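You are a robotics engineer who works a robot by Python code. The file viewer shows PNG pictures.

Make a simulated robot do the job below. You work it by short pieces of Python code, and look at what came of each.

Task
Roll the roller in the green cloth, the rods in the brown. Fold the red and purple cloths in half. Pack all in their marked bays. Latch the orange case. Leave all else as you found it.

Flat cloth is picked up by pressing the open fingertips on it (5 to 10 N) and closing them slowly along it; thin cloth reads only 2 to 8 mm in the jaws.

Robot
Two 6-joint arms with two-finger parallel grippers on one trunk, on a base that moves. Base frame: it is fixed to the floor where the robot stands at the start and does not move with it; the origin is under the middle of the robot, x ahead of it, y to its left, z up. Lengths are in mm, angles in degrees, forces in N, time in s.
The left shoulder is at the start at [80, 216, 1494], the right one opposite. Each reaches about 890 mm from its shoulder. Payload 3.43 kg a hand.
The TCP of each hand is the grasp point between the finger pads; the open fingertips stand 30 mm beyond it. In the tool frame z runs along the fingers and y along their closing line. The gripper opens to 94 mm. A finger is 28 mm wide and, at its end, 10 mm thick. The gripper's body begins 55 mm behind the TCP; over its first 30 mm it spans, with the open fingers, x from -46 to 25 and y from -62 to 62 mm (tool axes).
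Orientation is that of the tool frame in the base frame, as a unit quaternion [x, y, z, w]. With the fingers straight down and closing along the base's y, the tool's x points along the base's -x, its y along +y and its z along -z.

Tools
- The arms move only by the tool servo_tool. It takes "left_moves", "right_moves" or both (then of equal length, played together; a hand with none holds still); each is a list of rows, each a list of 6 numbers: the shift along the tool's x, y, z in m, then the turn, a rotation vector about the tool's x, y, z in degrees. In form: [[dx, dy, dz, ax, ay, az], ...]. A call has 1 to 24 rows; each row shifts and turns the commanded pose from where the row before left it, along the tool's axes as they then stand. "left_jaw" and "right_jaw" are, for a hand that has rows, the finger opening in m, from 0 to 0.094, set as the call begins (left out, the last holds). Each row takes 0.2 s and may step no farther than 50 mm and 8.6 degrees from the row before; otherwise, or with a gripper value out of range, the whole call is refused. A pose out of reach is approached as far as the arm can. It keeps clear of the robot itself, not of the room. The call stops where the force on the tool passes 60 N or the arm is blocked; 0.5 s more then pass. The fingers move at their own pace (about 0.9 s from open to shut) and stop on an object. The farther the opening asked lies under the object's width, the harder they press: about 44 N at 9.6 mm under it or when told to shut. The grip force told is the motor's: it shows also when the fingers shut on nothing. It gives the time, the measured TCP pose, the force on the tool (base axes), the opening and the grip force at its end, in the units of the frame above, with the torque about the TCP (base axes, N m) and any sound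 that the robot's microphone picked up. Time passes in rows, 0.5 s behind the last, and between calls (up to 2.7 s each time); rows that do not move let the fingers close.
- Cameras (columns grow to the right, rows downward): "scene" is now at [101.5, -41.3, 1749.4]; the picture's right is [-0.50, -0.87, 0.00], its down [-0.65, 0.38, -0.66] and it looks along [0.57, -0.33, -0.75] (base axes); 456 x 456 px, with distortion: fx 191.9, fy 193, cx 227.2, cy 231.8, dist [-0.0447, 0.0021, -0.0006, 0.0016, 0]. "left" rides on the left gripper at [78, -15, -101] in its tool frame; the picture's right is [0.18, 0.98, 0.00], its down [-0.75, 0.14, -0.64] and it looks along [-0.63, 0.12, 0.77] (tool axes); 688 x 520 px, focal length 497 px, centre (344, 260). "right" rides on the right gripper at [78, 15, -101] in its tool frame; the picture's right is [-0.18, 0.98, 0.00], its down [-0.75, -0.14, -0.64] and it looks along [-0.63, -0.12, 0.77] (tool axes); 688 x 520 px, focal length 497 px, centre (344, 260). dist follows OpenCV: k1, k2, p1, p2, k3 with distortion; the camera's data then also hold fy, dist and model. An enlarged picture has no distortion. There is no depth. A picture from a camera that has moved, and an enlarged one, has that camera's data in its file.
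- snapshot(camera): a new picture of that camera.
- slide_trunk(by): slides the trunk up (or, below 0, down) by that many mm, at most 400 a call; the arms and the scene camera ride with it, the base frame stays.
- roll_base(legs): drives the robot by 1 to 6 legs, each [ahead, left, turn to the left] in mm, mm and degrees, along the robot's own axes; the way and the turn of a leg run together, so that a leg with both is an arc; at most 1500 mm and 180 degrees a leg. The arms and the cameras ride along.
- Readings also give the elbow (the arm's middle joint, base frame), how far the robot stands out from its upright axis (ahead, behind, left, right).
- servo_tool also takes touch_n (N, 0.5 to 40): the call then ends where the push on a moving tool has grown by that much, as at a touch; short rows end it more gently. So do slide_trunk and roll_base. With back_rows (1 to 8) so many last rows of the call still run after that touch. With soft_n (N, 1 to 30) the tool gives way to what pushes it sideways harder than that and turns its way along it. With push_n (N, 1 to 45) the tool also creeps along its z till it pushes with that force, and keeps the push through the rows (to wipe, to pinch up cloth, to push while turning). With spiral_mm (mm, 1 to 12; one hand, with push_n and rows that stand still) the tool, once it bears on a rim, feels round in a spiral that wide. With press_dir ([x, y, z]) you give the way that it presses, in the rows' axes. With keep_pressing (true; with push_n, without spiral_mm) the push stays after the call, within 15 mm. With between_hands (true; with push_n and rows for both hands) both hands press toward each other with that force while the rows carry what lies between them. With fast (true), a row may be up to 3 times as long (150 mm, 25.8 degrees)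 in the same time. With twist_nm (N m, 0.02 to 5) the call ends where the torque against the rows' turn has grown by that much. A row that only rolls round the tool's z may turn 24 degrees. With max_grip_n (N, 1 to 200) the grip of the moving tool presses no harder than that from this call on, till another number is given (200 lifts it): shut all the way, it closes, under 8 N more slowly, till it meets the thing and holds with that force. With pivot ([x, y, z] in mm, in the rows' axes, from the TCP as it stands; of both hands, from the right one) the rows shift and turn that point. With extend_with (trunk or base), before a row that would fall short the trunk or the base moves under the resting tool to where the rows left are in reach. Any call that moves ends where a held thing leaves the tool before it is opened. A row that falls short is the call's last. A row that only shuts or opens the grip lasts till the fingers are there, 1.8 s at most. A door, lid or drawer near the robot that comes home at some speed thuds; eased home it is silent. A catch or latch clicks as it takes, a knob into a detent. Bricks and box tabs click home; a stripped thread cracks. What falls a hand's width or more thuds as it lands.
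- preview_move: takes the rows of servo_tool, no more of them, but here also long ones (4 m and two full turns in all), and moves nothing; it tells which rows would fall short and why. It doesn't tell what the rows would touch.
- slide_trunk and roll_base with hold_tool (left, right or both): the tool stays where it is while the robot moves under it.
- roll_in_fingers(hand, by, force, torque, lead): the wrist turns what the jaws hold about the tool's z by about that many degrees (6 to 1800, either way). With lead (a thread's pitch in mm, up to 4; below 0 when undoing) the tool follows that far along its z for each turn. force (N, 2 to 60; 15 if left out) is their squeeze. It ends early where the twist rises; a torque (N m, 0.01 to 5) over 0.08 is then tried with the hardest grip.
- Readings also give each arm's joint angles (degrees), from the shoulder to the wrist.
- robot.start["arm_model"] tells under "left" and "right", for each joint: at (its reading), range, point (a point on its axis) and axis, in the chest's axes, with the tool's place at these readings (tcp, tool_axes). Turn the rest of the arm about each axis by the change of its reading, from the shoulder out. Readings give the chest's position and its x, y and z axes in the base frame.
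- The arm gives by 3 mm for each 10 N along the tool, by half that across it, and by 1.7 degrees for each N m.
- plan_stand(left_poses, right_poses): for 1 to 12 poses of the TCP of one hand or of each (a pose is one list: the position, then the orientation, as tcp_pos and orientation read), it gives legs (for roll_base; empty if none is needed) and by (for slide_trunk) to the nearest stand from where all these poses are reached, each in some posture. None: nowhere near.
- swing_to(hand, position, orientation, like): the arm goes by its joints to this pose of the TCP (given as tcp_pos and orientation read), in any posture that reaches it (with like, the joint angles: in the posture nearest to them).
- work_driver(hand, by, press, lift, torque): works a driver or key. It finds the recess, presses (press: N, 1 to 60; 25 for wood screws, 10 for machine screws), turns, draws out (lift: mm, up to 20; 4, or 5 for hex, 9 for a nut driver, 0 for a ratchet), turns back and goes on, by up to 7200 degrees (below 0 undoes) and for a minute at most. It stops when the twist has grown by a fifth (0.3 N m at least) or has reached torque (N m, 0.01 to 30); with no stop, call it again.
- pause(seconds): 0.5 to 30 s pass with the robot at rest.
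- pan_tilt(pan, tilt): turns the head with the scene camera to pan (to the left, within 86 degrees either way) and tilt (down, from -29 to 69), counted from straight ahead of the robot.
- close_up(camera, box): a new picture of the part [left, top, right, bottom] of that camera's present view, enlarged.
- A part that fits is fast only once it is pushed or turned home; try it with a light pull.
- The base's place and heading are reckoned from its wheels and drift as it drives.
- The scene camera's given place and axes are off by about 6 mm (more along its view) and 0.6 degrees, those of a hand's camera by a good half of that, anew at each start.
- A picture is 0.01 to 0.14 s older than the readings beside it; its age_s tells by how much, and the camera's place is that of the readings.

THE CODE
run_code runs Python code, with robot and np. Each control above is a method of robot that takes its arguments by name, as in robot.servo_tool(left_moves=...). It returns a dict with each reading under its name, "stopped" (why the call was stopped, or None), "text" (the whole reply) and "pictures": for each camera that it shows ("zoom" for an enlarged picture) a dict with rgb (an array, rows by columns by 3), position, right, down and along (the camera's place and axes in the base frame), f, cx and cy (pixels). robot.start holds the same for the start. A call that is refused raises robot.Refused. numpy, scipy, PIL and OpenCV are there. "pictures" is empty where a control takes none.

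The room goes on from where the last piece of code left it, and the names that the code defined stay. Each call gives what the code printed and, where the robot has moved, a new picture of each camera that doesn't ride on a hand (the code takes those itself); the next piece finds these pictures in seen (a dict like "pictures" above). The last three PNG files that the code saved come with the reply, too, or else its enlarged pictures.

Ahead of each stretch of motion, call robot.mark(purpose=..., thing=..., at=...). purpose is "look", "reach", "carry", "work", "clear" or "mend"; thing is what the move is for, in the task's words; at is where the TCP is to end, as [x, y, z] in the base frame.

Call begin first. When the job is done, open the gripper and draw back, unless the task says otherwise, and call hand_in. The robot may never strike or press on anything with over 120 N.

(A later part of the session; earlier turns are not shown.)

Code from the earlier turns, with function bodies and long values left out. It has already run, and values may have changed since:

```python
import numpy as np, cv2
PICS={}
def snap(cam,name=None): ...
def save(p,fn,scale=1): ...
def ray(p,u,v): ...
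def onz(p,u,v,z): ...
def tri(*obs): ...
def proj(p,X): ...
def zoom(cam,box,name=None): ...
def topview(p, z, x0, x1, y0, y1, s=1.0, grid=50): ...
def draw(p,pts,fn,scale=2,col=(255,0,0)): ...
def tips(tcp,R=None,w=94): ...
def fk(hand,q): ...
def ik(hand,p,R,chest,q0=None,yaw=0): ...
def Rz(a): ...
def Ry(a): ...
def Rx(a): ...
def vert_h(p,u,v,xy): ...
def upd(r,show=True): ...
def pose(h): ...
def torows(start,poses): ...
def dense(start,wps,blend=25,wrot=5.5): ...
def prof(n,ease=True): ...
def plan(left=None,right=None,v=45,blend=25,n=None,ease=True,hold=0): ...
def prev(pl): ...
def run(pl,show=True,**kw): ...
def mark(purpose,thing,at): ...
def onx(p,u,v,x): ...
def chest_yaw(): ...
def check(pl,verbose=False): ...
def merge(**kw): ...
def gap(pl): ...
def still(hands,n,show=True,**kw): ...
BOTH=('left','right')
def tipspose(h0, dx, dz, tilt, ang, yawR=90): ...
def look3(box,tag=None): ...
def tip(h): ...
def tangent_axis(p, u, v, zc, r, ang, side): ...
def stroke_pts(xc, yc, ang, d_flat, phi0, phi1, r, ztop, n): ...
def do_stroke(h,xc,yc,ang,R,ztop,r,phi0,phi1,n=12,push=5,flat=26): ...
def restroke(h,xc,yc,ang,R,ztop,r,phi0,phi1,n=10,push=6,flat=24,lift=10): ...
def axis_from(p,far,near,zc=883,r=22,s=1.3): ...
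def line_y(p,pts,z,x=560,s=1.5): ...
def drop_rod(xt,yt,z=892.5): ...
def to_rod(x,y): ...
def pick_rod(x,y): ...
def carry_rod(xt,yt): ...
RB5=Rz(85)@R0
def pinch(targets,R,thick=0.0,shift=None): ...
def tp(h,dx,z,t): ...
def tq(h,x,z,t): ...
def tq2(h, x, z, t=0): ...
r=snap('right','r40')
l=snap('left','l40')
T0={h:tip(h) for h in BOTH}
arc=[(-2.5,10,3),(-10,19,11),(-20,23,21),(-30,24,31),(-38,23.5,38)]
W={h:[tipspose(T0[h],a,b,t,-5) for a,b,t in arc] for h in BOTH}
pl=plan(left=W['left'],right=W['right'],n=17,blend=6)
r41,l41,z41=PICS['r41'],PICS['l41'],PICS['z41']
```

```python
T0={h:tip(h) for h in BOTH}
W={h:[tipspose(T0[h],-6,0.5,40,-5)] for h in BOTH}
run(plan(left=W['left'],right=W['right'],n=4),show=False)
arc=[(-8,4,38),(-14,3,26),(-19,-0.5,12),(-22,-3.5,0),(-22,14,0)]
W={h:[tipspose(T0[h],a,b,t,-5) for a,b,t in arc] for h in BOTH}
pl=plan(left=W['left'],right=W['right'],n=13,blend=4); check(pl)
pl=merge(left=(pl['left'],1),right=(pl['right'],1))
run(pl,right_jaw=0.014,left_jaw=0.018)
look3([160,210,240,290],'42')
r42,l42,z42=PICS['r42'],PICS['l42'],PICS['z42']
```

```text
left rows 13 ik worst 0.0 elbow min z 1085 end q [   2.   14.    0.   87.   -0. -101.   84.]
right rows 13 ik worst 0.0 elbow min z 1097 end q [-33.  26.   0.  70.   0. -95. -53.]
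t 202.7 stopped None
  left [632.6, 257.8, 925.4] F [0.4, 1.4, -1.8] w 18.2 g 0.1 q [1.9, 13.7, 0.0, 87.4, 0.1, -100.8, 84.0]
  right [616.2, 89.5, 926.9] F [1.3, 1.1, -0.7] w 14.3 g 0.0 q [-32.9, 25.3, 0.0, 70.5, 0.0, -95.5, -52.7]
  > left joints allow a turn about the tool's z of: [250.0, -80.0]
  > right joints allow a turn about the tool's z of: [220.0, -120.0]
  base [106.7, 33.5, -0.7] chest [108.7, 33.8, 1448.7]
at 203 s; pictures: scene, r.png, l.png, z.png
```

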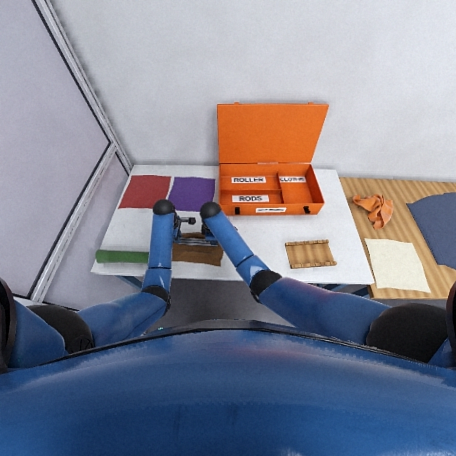

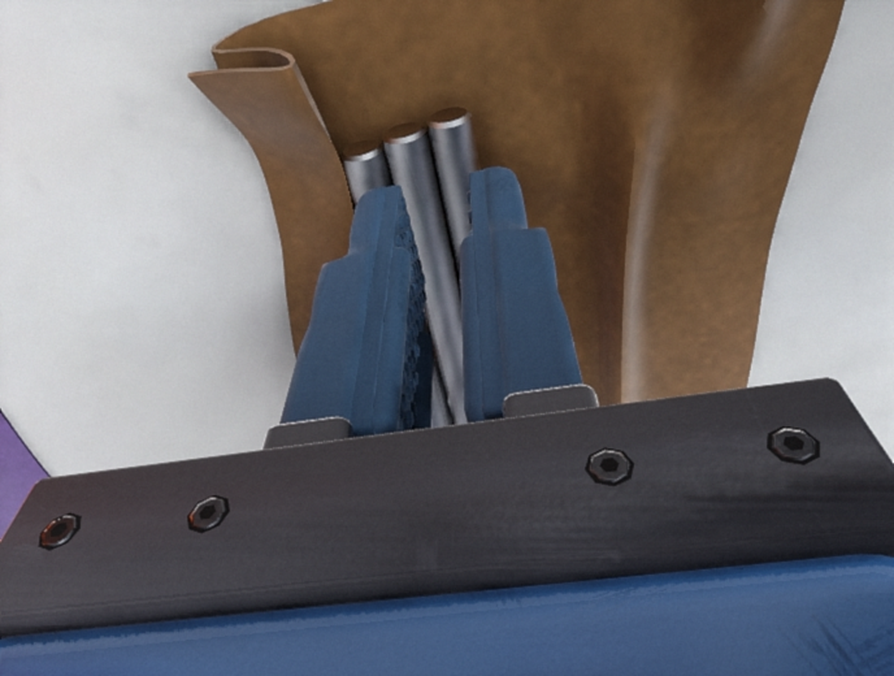

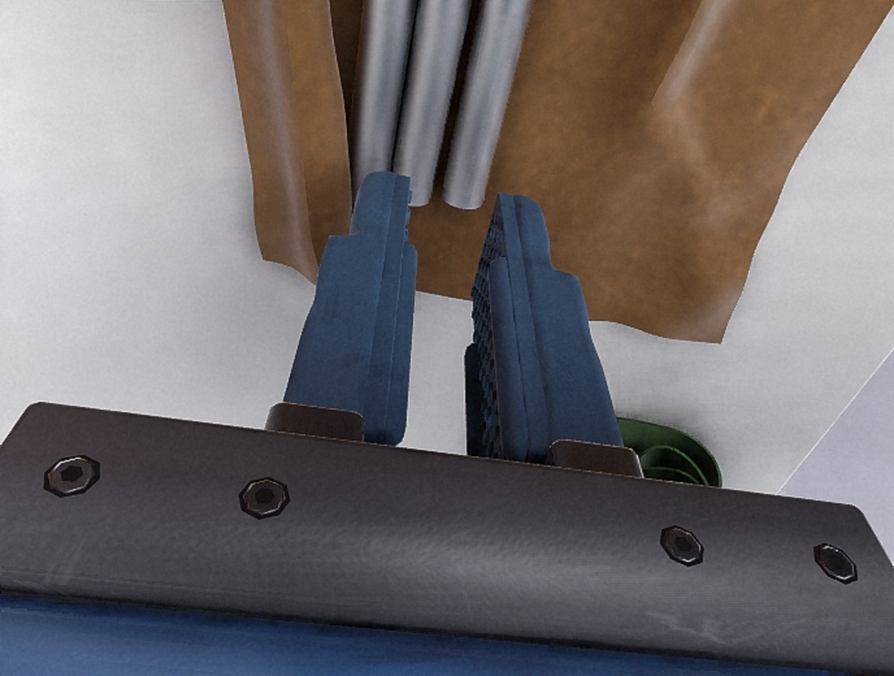

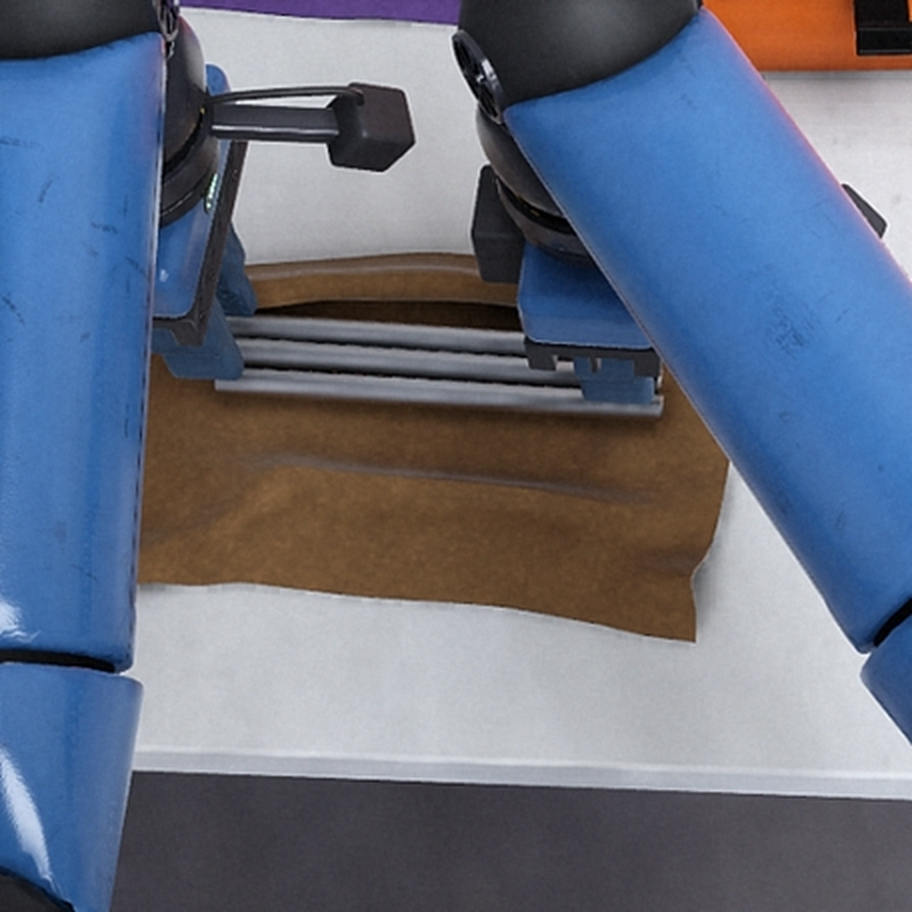

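```python
for z in (868,874,880,886):
    print(z,'l',onz(l42,331/1.3,10/1.3,z),onz(l42,347/1.3,120/1.3,z),'s',onz(z42,275/2,305/2,z),onz(z42,330/2,301/2,z),onz(z42,480/2,303/2,z),'r',onz(r42,345/1.3,178/1.3,z))
print('leg l',onz(l42,225/1.3,20/1.3,870),onz(l42,252/1.3,190/1.3,870),'leg r',onz(r42,268/1.3,180/1.3,872),onz(r42,293/1.3,340/1.3,872),'root r',onz(r42,214/1.3,48/1.3,862))
print('rods r',[onz(r42,u/1.3,v/1.3,867.5) for u,v in ((365,152),(405,134),(450,118))])
print('rods l',[onz(l42,u/1.3,v/1.3,867.5) for u,v in ((375,165),(413,198),(463,200))])
print('near hem r',[onz(r42,u/1.3,v/1.3,862) for u,v in ((815,100),(780,210),(755,330))],'l',[onz(l42,u/1.3,v/1.3,862) for u,v in ((860,50),(800,155),(745,275))])
save(topview(z42,866,480,720,20,340,2.5,20),'t.png'); save(zoom('right',[120,0,380,200]),'r.png',1.4)
```

```text
868 l [662.9 217.9 868. ] [659.2 242.7 868. ] s [657.  240.3 868. ] [658.7 216.7 868. ] [657.  151.8 868. ] r [642.6  80.1 868. ]
874 l [662.  216.5 874. ] [658.5 240.3 874. ] s [653.7 238.8 874. ] [655.4 215.4 874. ] [653.8 151.  874. ] r [640.8  77.5 874. ]
880 l [661.1 215.  880. ] [657.8 237.9 880. ] s [650.4 237.3 880. ] [652.1 214.  880. ] [650.5 150.1 880. ] r [639.  75. 880.]
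886 l [660.2 213.6 886. ] [657.  235.5 886. ] s [647.2 235.7 886. ] [648.8 212.7 886. ] [647.2 149.2 886. ] r [637.2  72.4 886. ]
leg l [686.2 221.9 870. ] [684.  263.4 870. ] leg r [661.1  73.5 872. ] [677.7 125.9 872. ] root r [662.6  42.  862. ]
rods r [array([635. ,  74.8, 867.5]), array([623.5,  73. , 867.5]), array([611.2,  72.1, 867.5])]
rods l [array([652. , 254.2, 867.5]), array([641.5, 262.6, 867.5]), array([627.9, 261.8, 867.5])]
near hem r [array([520.6,  94.6, 862. ]), array([527.6, 125.4, 862. ]), array([533.3, 170.1, 862. ])] l [array([537.3, 215.3, 862. ]), array([539.7, 242.2, 862. ]), array([539.1, 280.9, 862. ])]
at 203 s; pictures: t.png, r.png
```

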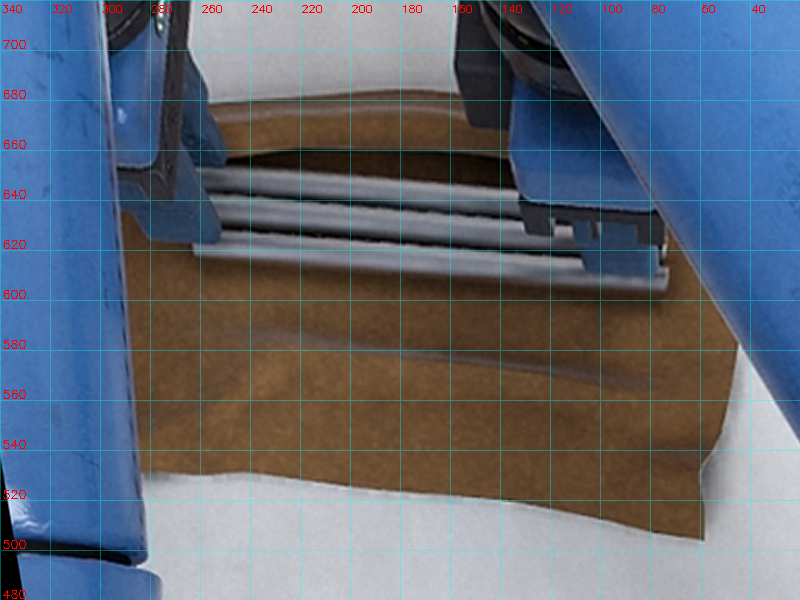

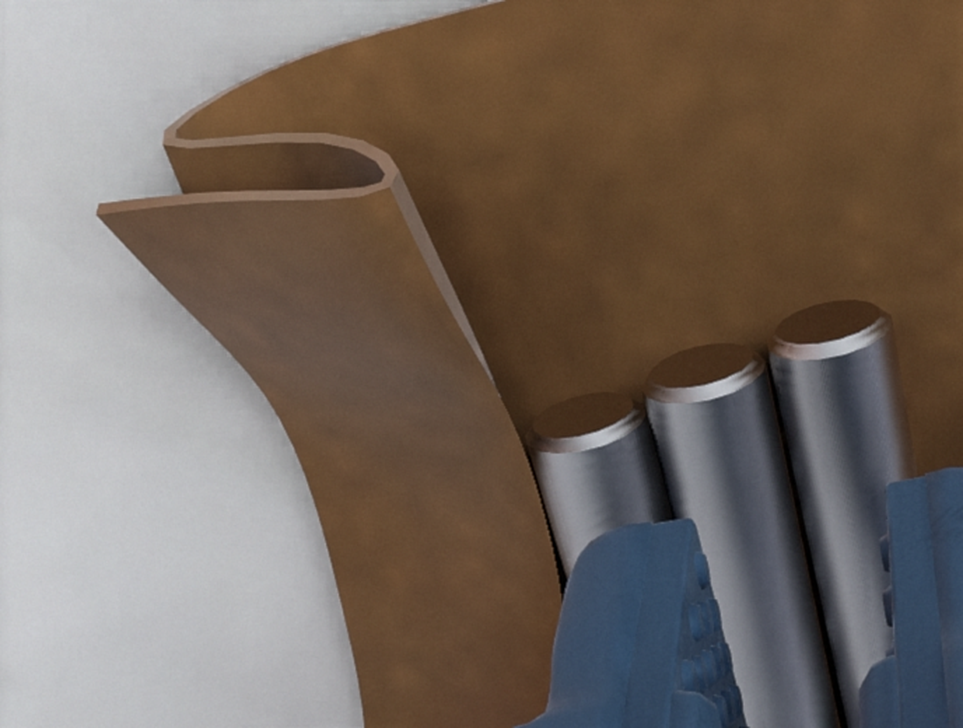

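```python
p=snap('scene','s100')
save(p,'s100.png',2)
print(pose('left'),pose('right'))
```

```text
(array([632.6, 257.8, 925.4]), array([[-0.1, -1. ,  0. ],
       [-1. ,  0.1, -0. ],
       [ 0. , -0. , -1. ]])) (array([616.2,  89.5, 926.9]), array([[-0.1, -1. ,  0. ],
       [-1. ,  0.1,  0. ],
       [-0. , -0. , -1. ]]))
at 203 s; pictures: s100.png
```

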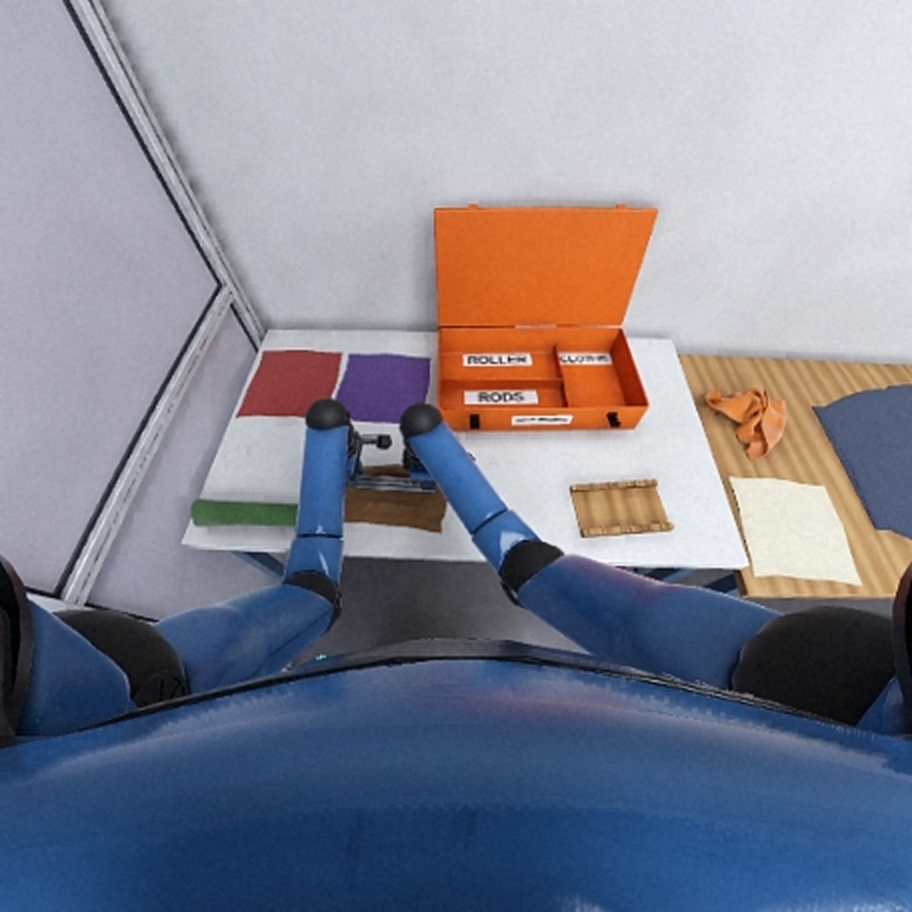

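```python
look3([160,215,240,285],'100')
```

```text
at 203 s; pictures: r.png, l.png, z.png
```

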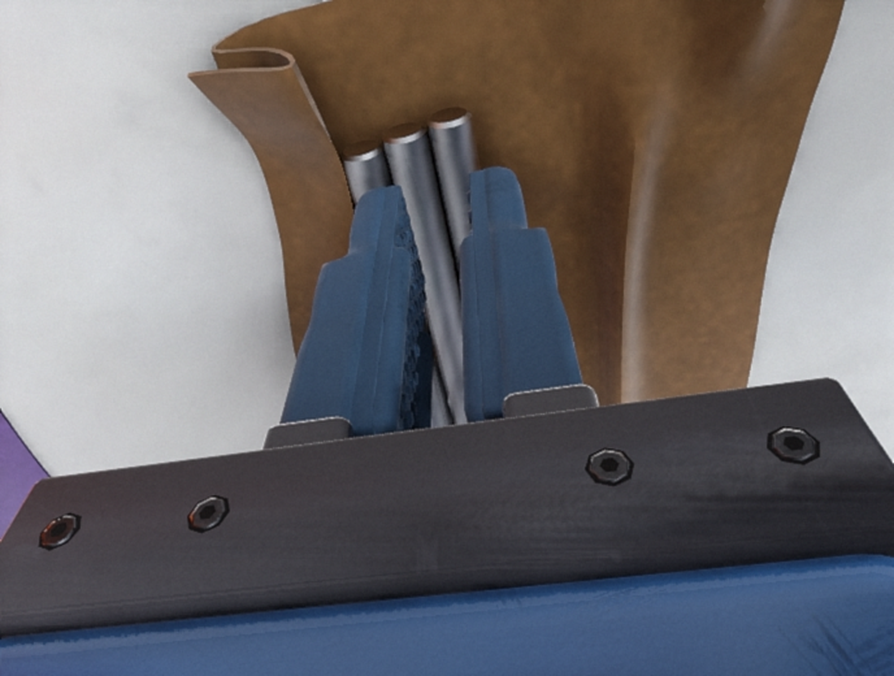

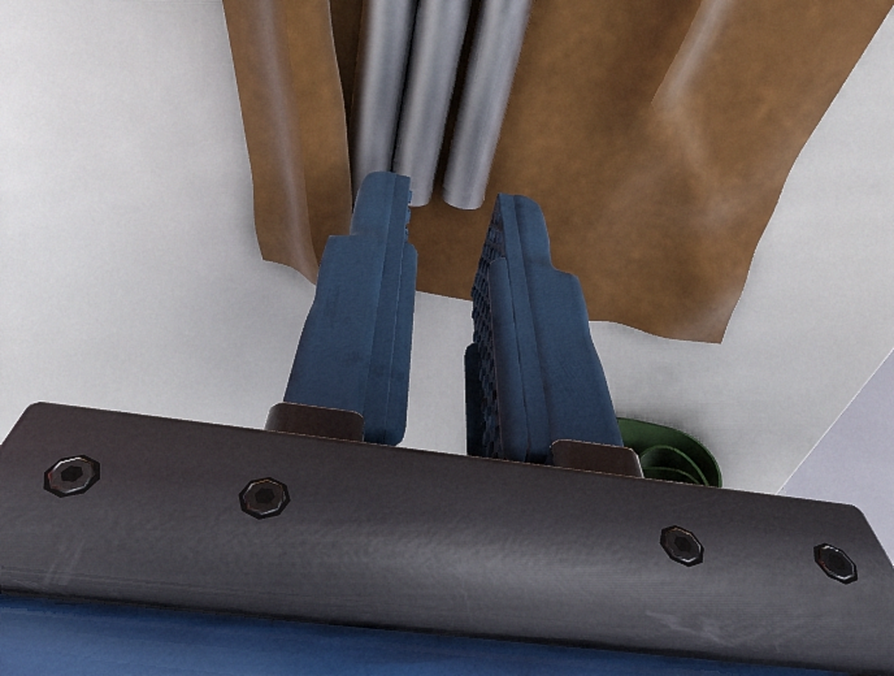

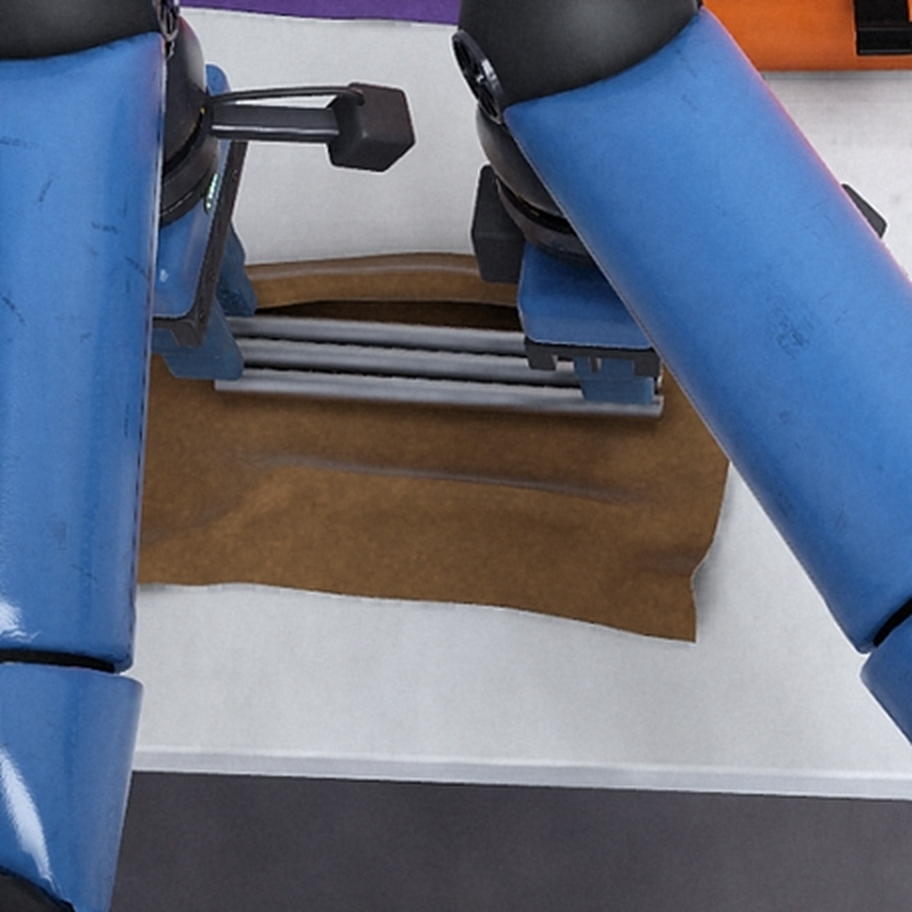

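```python
a=zoom('right',[120,0,320,150],'zr100'); save(a,'a.png',1.3)
b=zoom('left',[150,60,350,260],'zl100'); save(b,'b.png',1.3)
c=zoom('scene',[176,228,216,248],'zs100'); save(c,'c.png',2)
print(a['rgb'].shape,b['rgb'].shape,c['rgb'].shape, sorted(PICS.keys()))
```

```text
(520, 688, 3) (520, 688, 3) (456, 456, 3) ['br2', 'br3', 'br4', 'br5', 'case0', 'case1', 'case2', 'case3', 'case4', 'cl0', 'cl1', 'cl2', 'corner', 'l0', 'l10', 'l100', 'l11', 'l12', 'l13', 'l14', 'l15', 'l2', 'l22', 'l23', 'l24', 'l25', 'l26', 'l27', 'l28', 'l29', 'l30', 'l31', 'l32', 'l33', 'l34', 'l35', 'l36', 'l37', 'l38', 'l39', 'l4', 'l40', 'l41', 'l42', 'l5', 'l6', 'l7', 'l8', 'l9', 'leg', 'm1', 'm2', 'r0', 'r1', 'r100', 'r16', 'r17', 'r18', 'r19', 'r2', 'r20', 'r21', 'r22', 'r23', 'r24', 'r25', 'r26', 'r27', 'r28', 'r29', 'r3', 'r30', 'r31', 'r32', 'r33', 'r34', 'r35', 'r36', 'r37', 'r38', 'r39', 'r4', 'r40', 'r41', 'r42', 'r5', 'r6', 'r7', 'rk2', 'rm1', 'rm2', 'rm3', 's0', 's1', 's100', 's2', 's3', 'z1', 'z10', 'z100', 'z11', 'z12', 'z13', 'z2', 'z24', 'z25', 'z26', 'z27', 'z29', 'z3', 'z33', 'z34', 'z35', 'z36', 'z37', 'z38', 'z39', 'z4', 'z41', 'z42', 'z6', 'z7', 'z8', 'z9', 'za', 'zb', 'zl100', 'zr100', 'zs100']
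at 203 s; pictures: a.png, b.png, c.png
```

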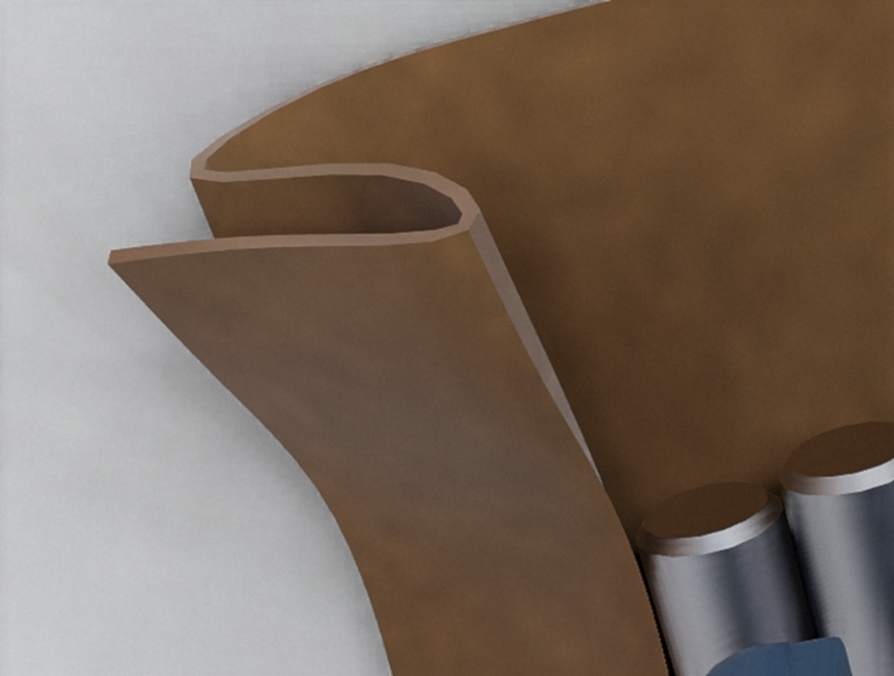

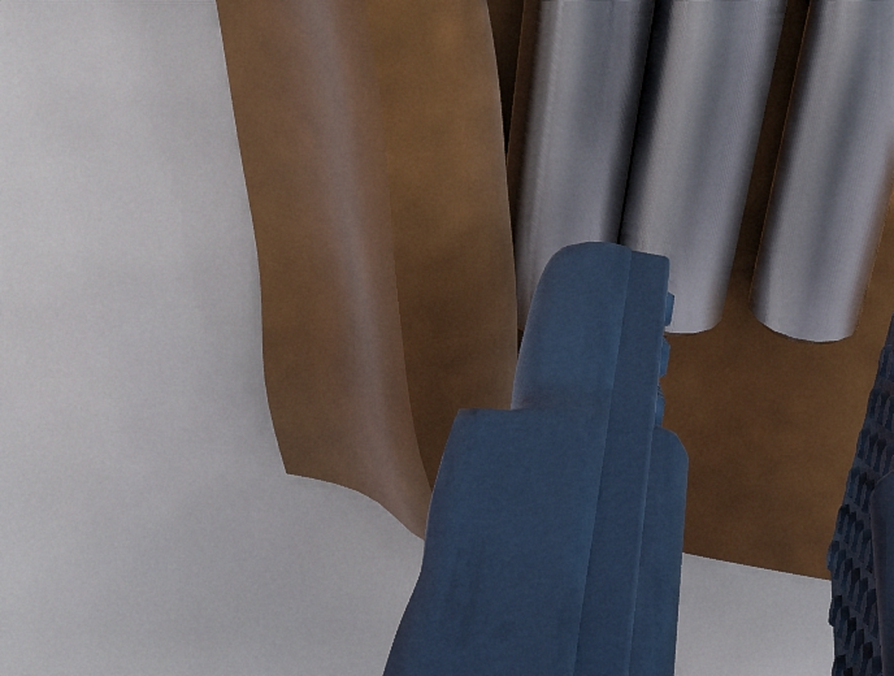

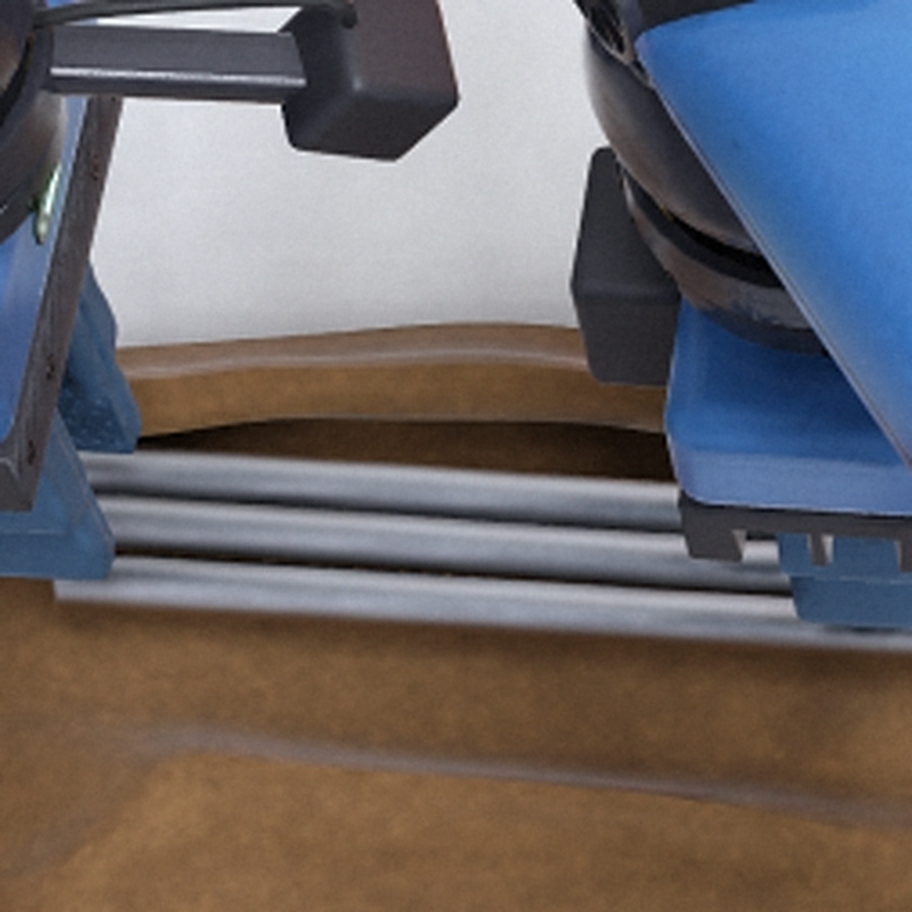

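```python
from PIL import Image
def sheet(keys,fn,cols=3,sc=0.62):
    ims=[]
    for k in keys:
        im=cv2.resize(PICS[k]['rgb'],None,fx=sc,fy=sc,interpolation=cv2.INTER_AREA).copy()
        cv2.putText(im,k,(5,18),0,0.6,(255,0,0),2); ims.append(im)
    while len(ims)%cols: ims.append(np.zeros_like(ims[0]))
    Image.fromarray(np.vstack([np.hstack(ims[i:i+cols]) for i in range(0,len(ims),cols)])).save(fn)
sheet(['r%d'%i for i in range(24,33)],'a.png')
sheet(['r%d'%i for i in range(33,43)],'b.png')
```

```text
at 203 s; pictures: a.png, b.png
```

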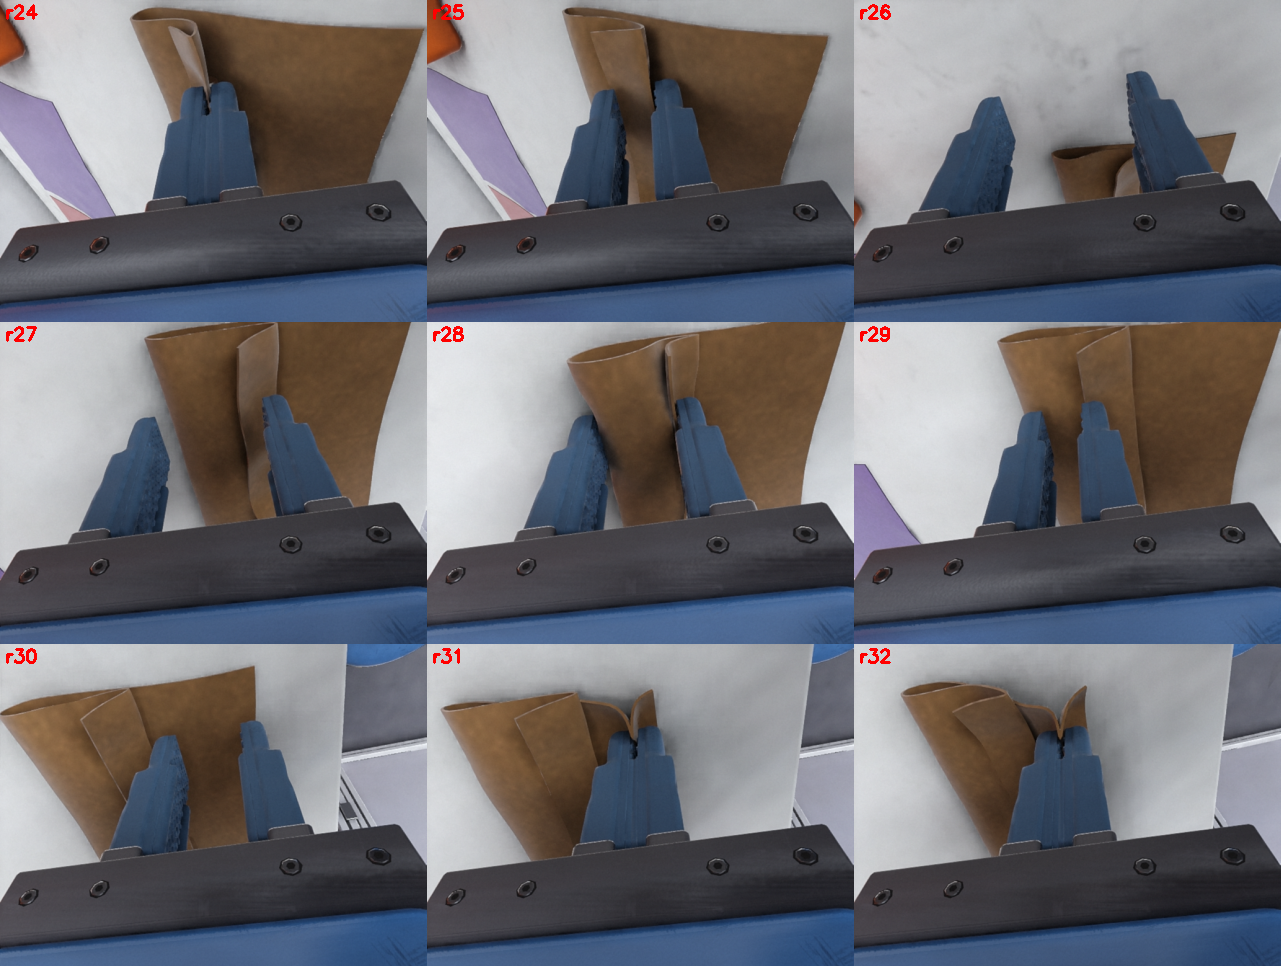

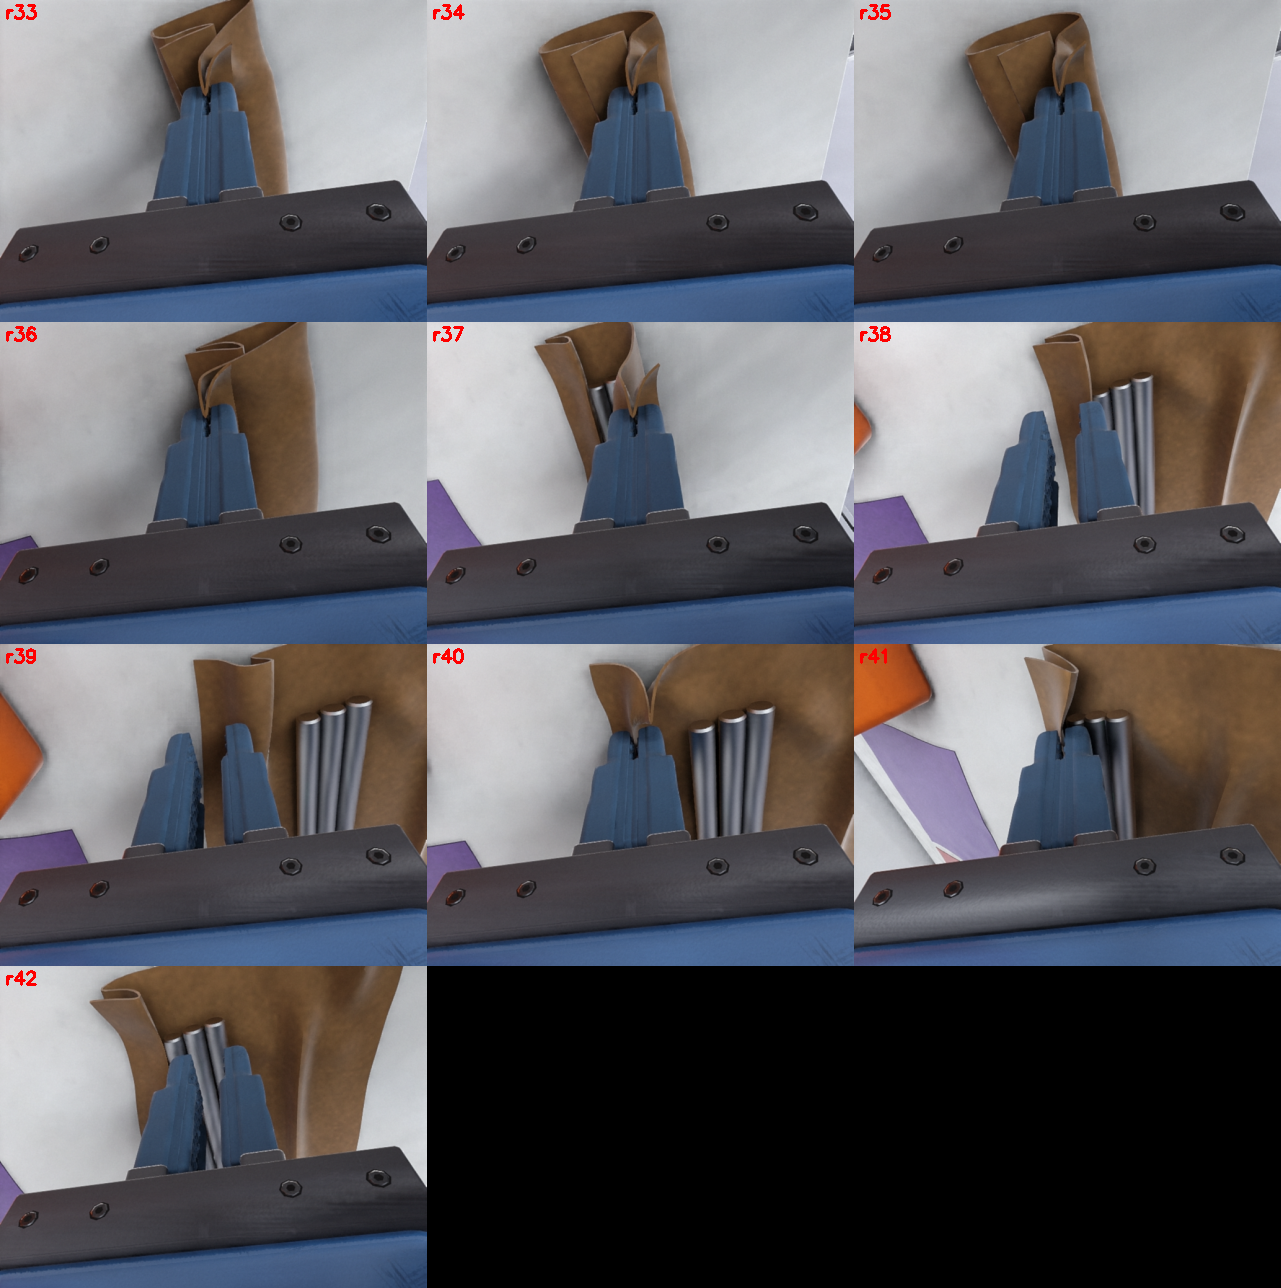

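```python
import linecache
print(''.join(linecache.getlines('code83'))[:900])
c0={'right':669,'left':677}
W={h:[tq2(h,c0[h]-8,892),tq2(h,c0[h],878),tq2(h,c0[h],865),tq2(h,c0[h]+12,863),tq2(h,c0[h]+24,862.0),tq2(h,c0[h]+44,861.8),tq2(h,c0[h]+45,870)] for h in BOTH}
pl=plan(left=W['left'],right=W['right'],n=16,blend=3,ease=False); check(pl); print(gap(pl))
mark('mend','brown cloth',pl['right'][-1][0])
run(pl)
look3([160,205,240,285],'101')
```

```text
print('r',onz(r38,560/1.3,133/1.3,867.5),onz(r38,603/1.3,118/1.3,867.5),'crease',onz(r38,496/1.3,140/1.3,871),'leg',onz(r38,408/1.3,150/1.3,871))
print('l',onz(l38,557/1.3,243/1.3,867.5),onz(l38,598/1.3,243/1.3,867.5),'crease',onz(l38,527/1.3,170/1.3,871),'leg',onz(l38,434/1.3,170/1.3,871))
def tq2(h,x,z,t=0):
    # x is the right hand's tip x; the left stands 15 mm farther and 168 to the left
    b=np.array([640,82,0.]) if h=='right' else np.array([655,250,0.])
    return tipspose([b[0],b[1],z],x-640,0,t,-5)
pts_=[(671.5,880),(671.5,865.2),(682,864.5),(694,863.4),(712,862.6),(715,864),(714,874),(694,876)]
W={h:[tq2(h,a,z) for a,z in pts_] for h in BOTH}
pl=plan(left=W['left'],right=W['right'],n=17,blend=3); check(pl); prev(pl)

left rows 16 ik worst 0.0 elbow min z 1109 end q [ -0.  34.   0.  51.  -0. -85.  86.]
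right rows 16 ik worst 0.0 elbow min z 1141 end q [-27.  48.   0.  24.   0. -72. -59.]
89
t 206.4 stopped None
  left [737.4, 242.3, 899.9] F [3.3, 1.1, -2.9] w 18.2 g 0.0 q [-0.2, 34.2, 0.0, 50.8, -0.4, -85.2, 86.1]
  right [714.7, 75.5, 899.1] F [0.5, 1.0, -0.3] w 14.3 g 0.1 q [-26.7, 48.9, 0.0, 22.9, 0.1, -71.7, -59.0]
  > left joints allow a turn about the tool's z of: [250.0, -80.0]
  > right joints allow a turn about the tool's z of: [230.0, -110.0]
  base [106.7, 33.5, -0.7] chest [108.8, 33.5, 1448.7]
at 206 s; pictures: scene, r.png, l.png, z.png
```

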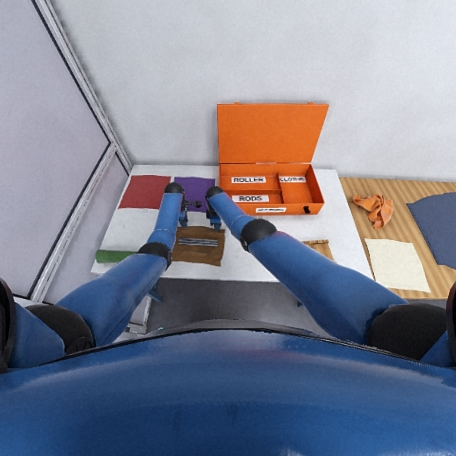

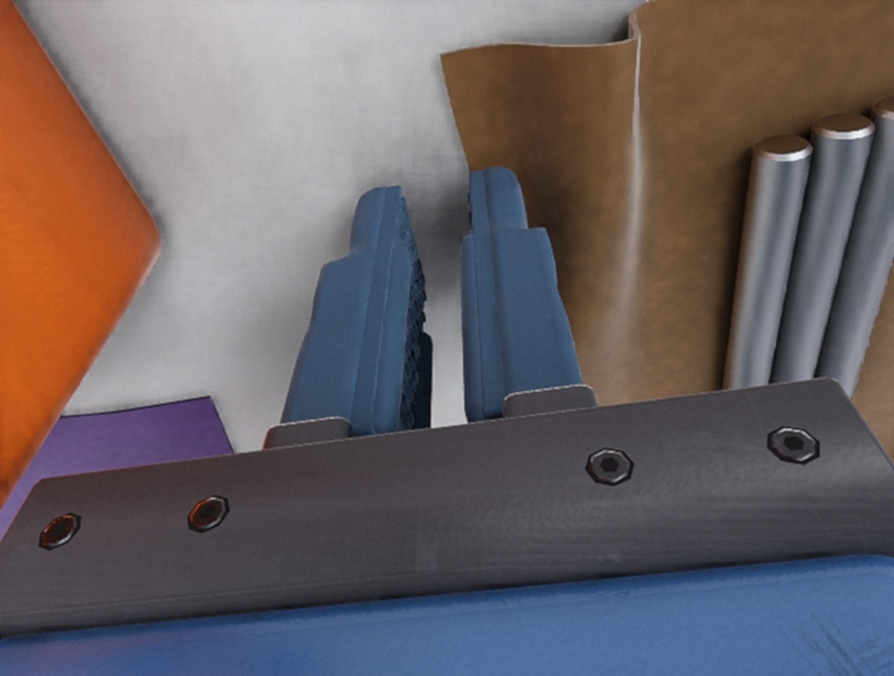

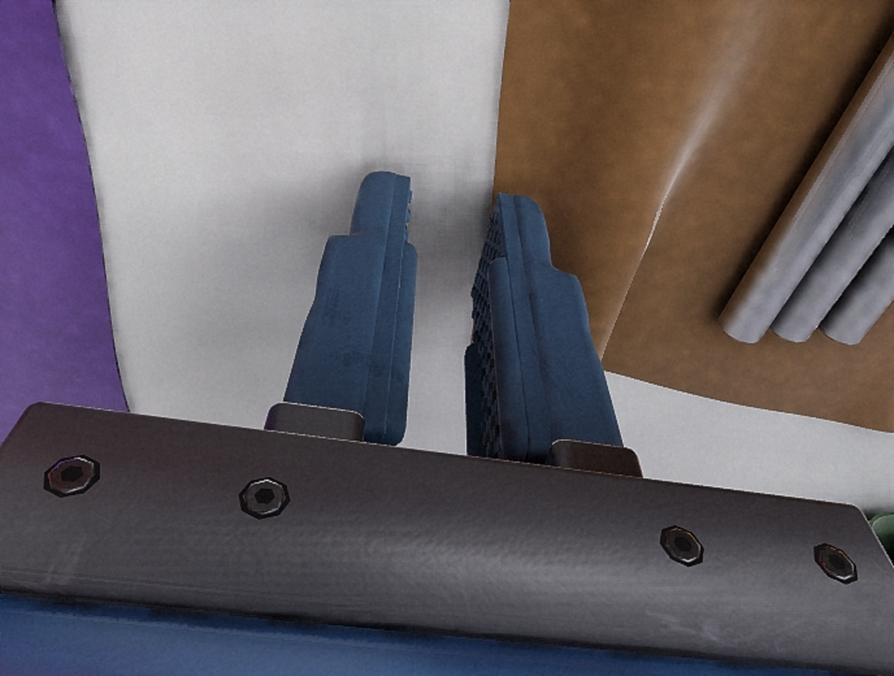

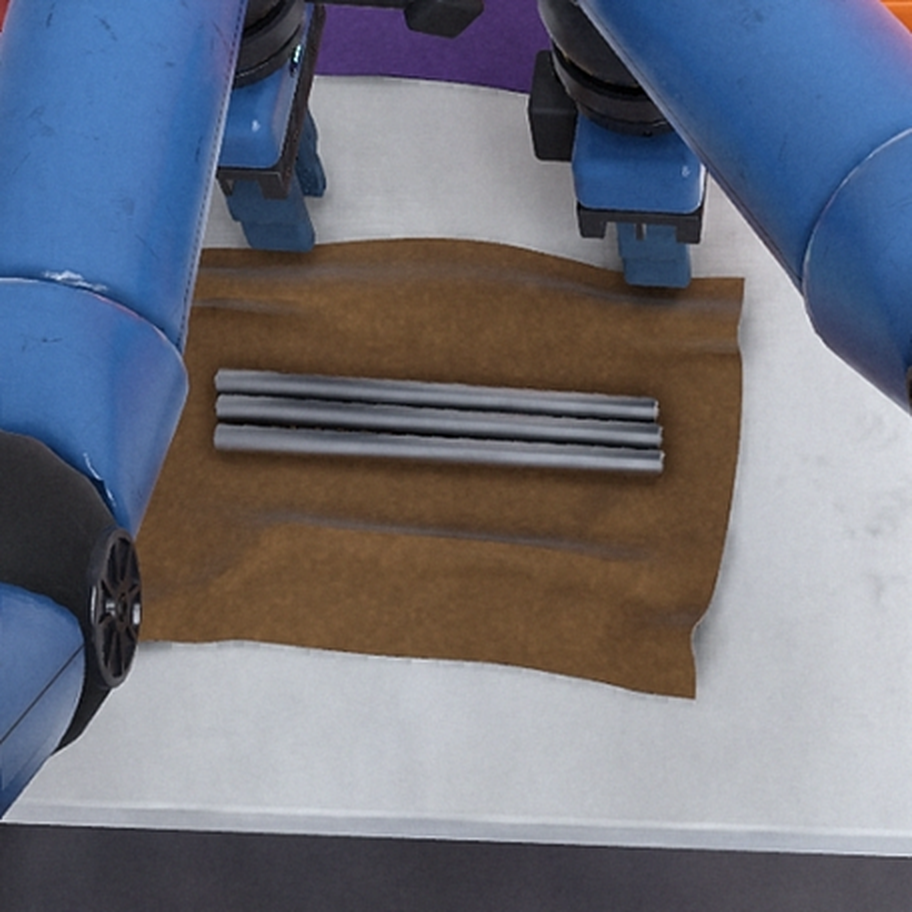

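```python
r,l,z=PICS['r101'],PICS['l101'],PICS['z101']
save(np.hstack([topview(r,862,600,760,20,320,2,20),topview(l,862,600,760,20,320,2,20)]),'t.png')
save(topview(z,862,490,770,20,320,3,20),'t2.png')
f=1.3
print('r rods',[onz(r,u/f,v/f,867.5) for u,v in[(783,147),(842,125)]],'hem',onz(r,441/f,54/f,862),onz(r,468/f,168/f,862),'ridge',onz(r,637/f,170/f,870),onz(r,630/f,38/f,872))
print('l rods',[onz(l,u/f,v/f,867.5) for u,v in[(743,328),(795,328),(842,328)]],'hem',onz(l,495/f,190/f,862),onz(l,510/f,2/f,862),'ridge',onz(l,650/f,240/f,870))
```

```text
r rods [array([639.5,  72.9, 867.5]), array([627.8,  71.1, 867.5])] hem [705.5  36.3 862. ] [706.4  61.9 862. ] ridge [670.6  68.5 870. ] [669.9  40.3 872. ]
l rods [array([655.8, 263.5, 867.5]), array([642. , 262.1, 867.5]), array([629.5, 260.9, 867.5])] hem [726.8 232.9 862. ] [729.9 192.9 862. ] ridge [689.8 238.  870. ]
at 206 s; pictures: t.png, t2.png
```

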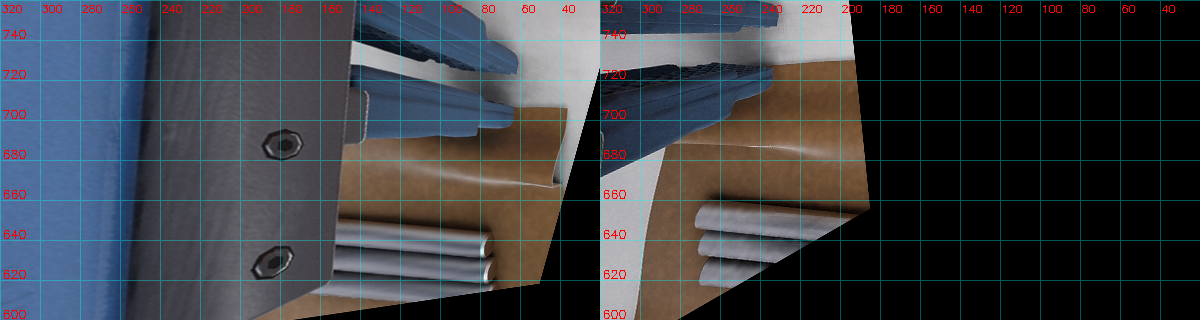

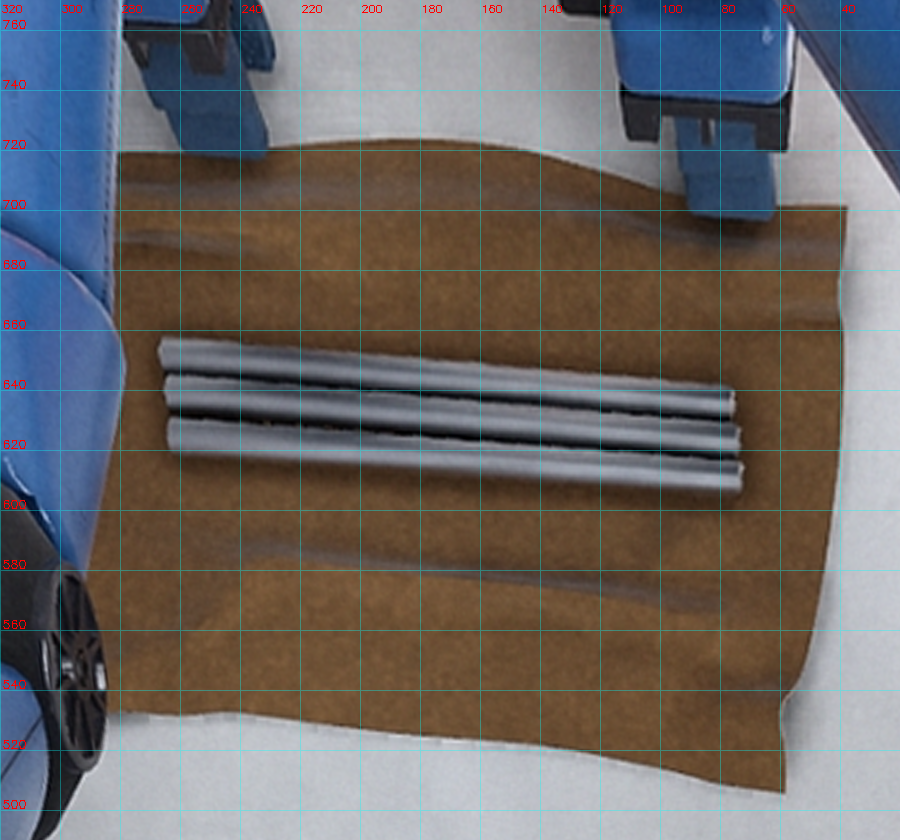

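```python
x0={'right':712.0,'left':719.5}; dd={'right':12,'left':9}
W={h:[tq2(h,x0[h],861.2),tq2(h,x0[h]+dd[h],861.2),tq2(h,x0[h]+dd[h],868)] for h in BOTH}
pl=plan(left=W['left'],right=W['right'],n=8,blend=1.5,ease=False); check(pl)
mark('mend','brown cloth',pl['right'][-1][0])
run(pl,show=False)
x1={'right':701,'left':705}
W={h:[tq2(h,x1[h],869)] for h in BOTH}
mark('reach','brown cloth',W['right'][0][0])
run(plan(left=W['left'],right=W['right'],n=3),left_jaw=0.027,right_jaw=0.027)
look3([160,205,240,285],'102')
```

```text
left rows 8 ik worst 0.0 elbow min z 1168 end q [ -0.  36.   0.  48.  -0. -83.  86.]
right 3 [717.  75. 891.] [-27.  53.   0.  12.   0. -65. -59.] 2.6
right 4 [720.  75. 891.] [-26.  53.   0.  12.   0. -65. -59.] 4.5
right 5 [723.  75. 891.] [-26.  53.   0.  12.   0. -65. -59.] 6.1
right 6 [724.  75. 895.] [-26.  54.   0.  12.   0. -65. -59.] 5.1
right 7 [724.  75. 898.] [-26.  54.   0.  12.   0. -66. -59.] 3.8
right rows 8 ik worst 6.1 elbow min z 1243 end q [-26.  54.   0.  12.   0. -66. -59.]
t 208.5 stopped None
  left [719.5, 244.4, 897.3] F [0.8, 1.3, -1.9] w 27.4 g 0.1 q [0.2, 29.7, 0.0, 57.9, 0.1, -87.5, 85.2]
  right [700.3, 75.9, 899.0] F [1.5, 1.3, -0.1] w 27.4 g 0.1 q [-27.3, 42.4, 0.0, 35.6, 0.0, -78.0, -58.4]
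  > left joints allow a turn about the tool's z of: [250.0, -80.0]
  > right joints allow a turn about the tool's z of: [230.0, -110.0]
  base [106.7, 33.5, -0.7] chest [109.4, 34.1, 1449.1]
at 208 s; pictures: scene, r.png, l.png, z.png
```

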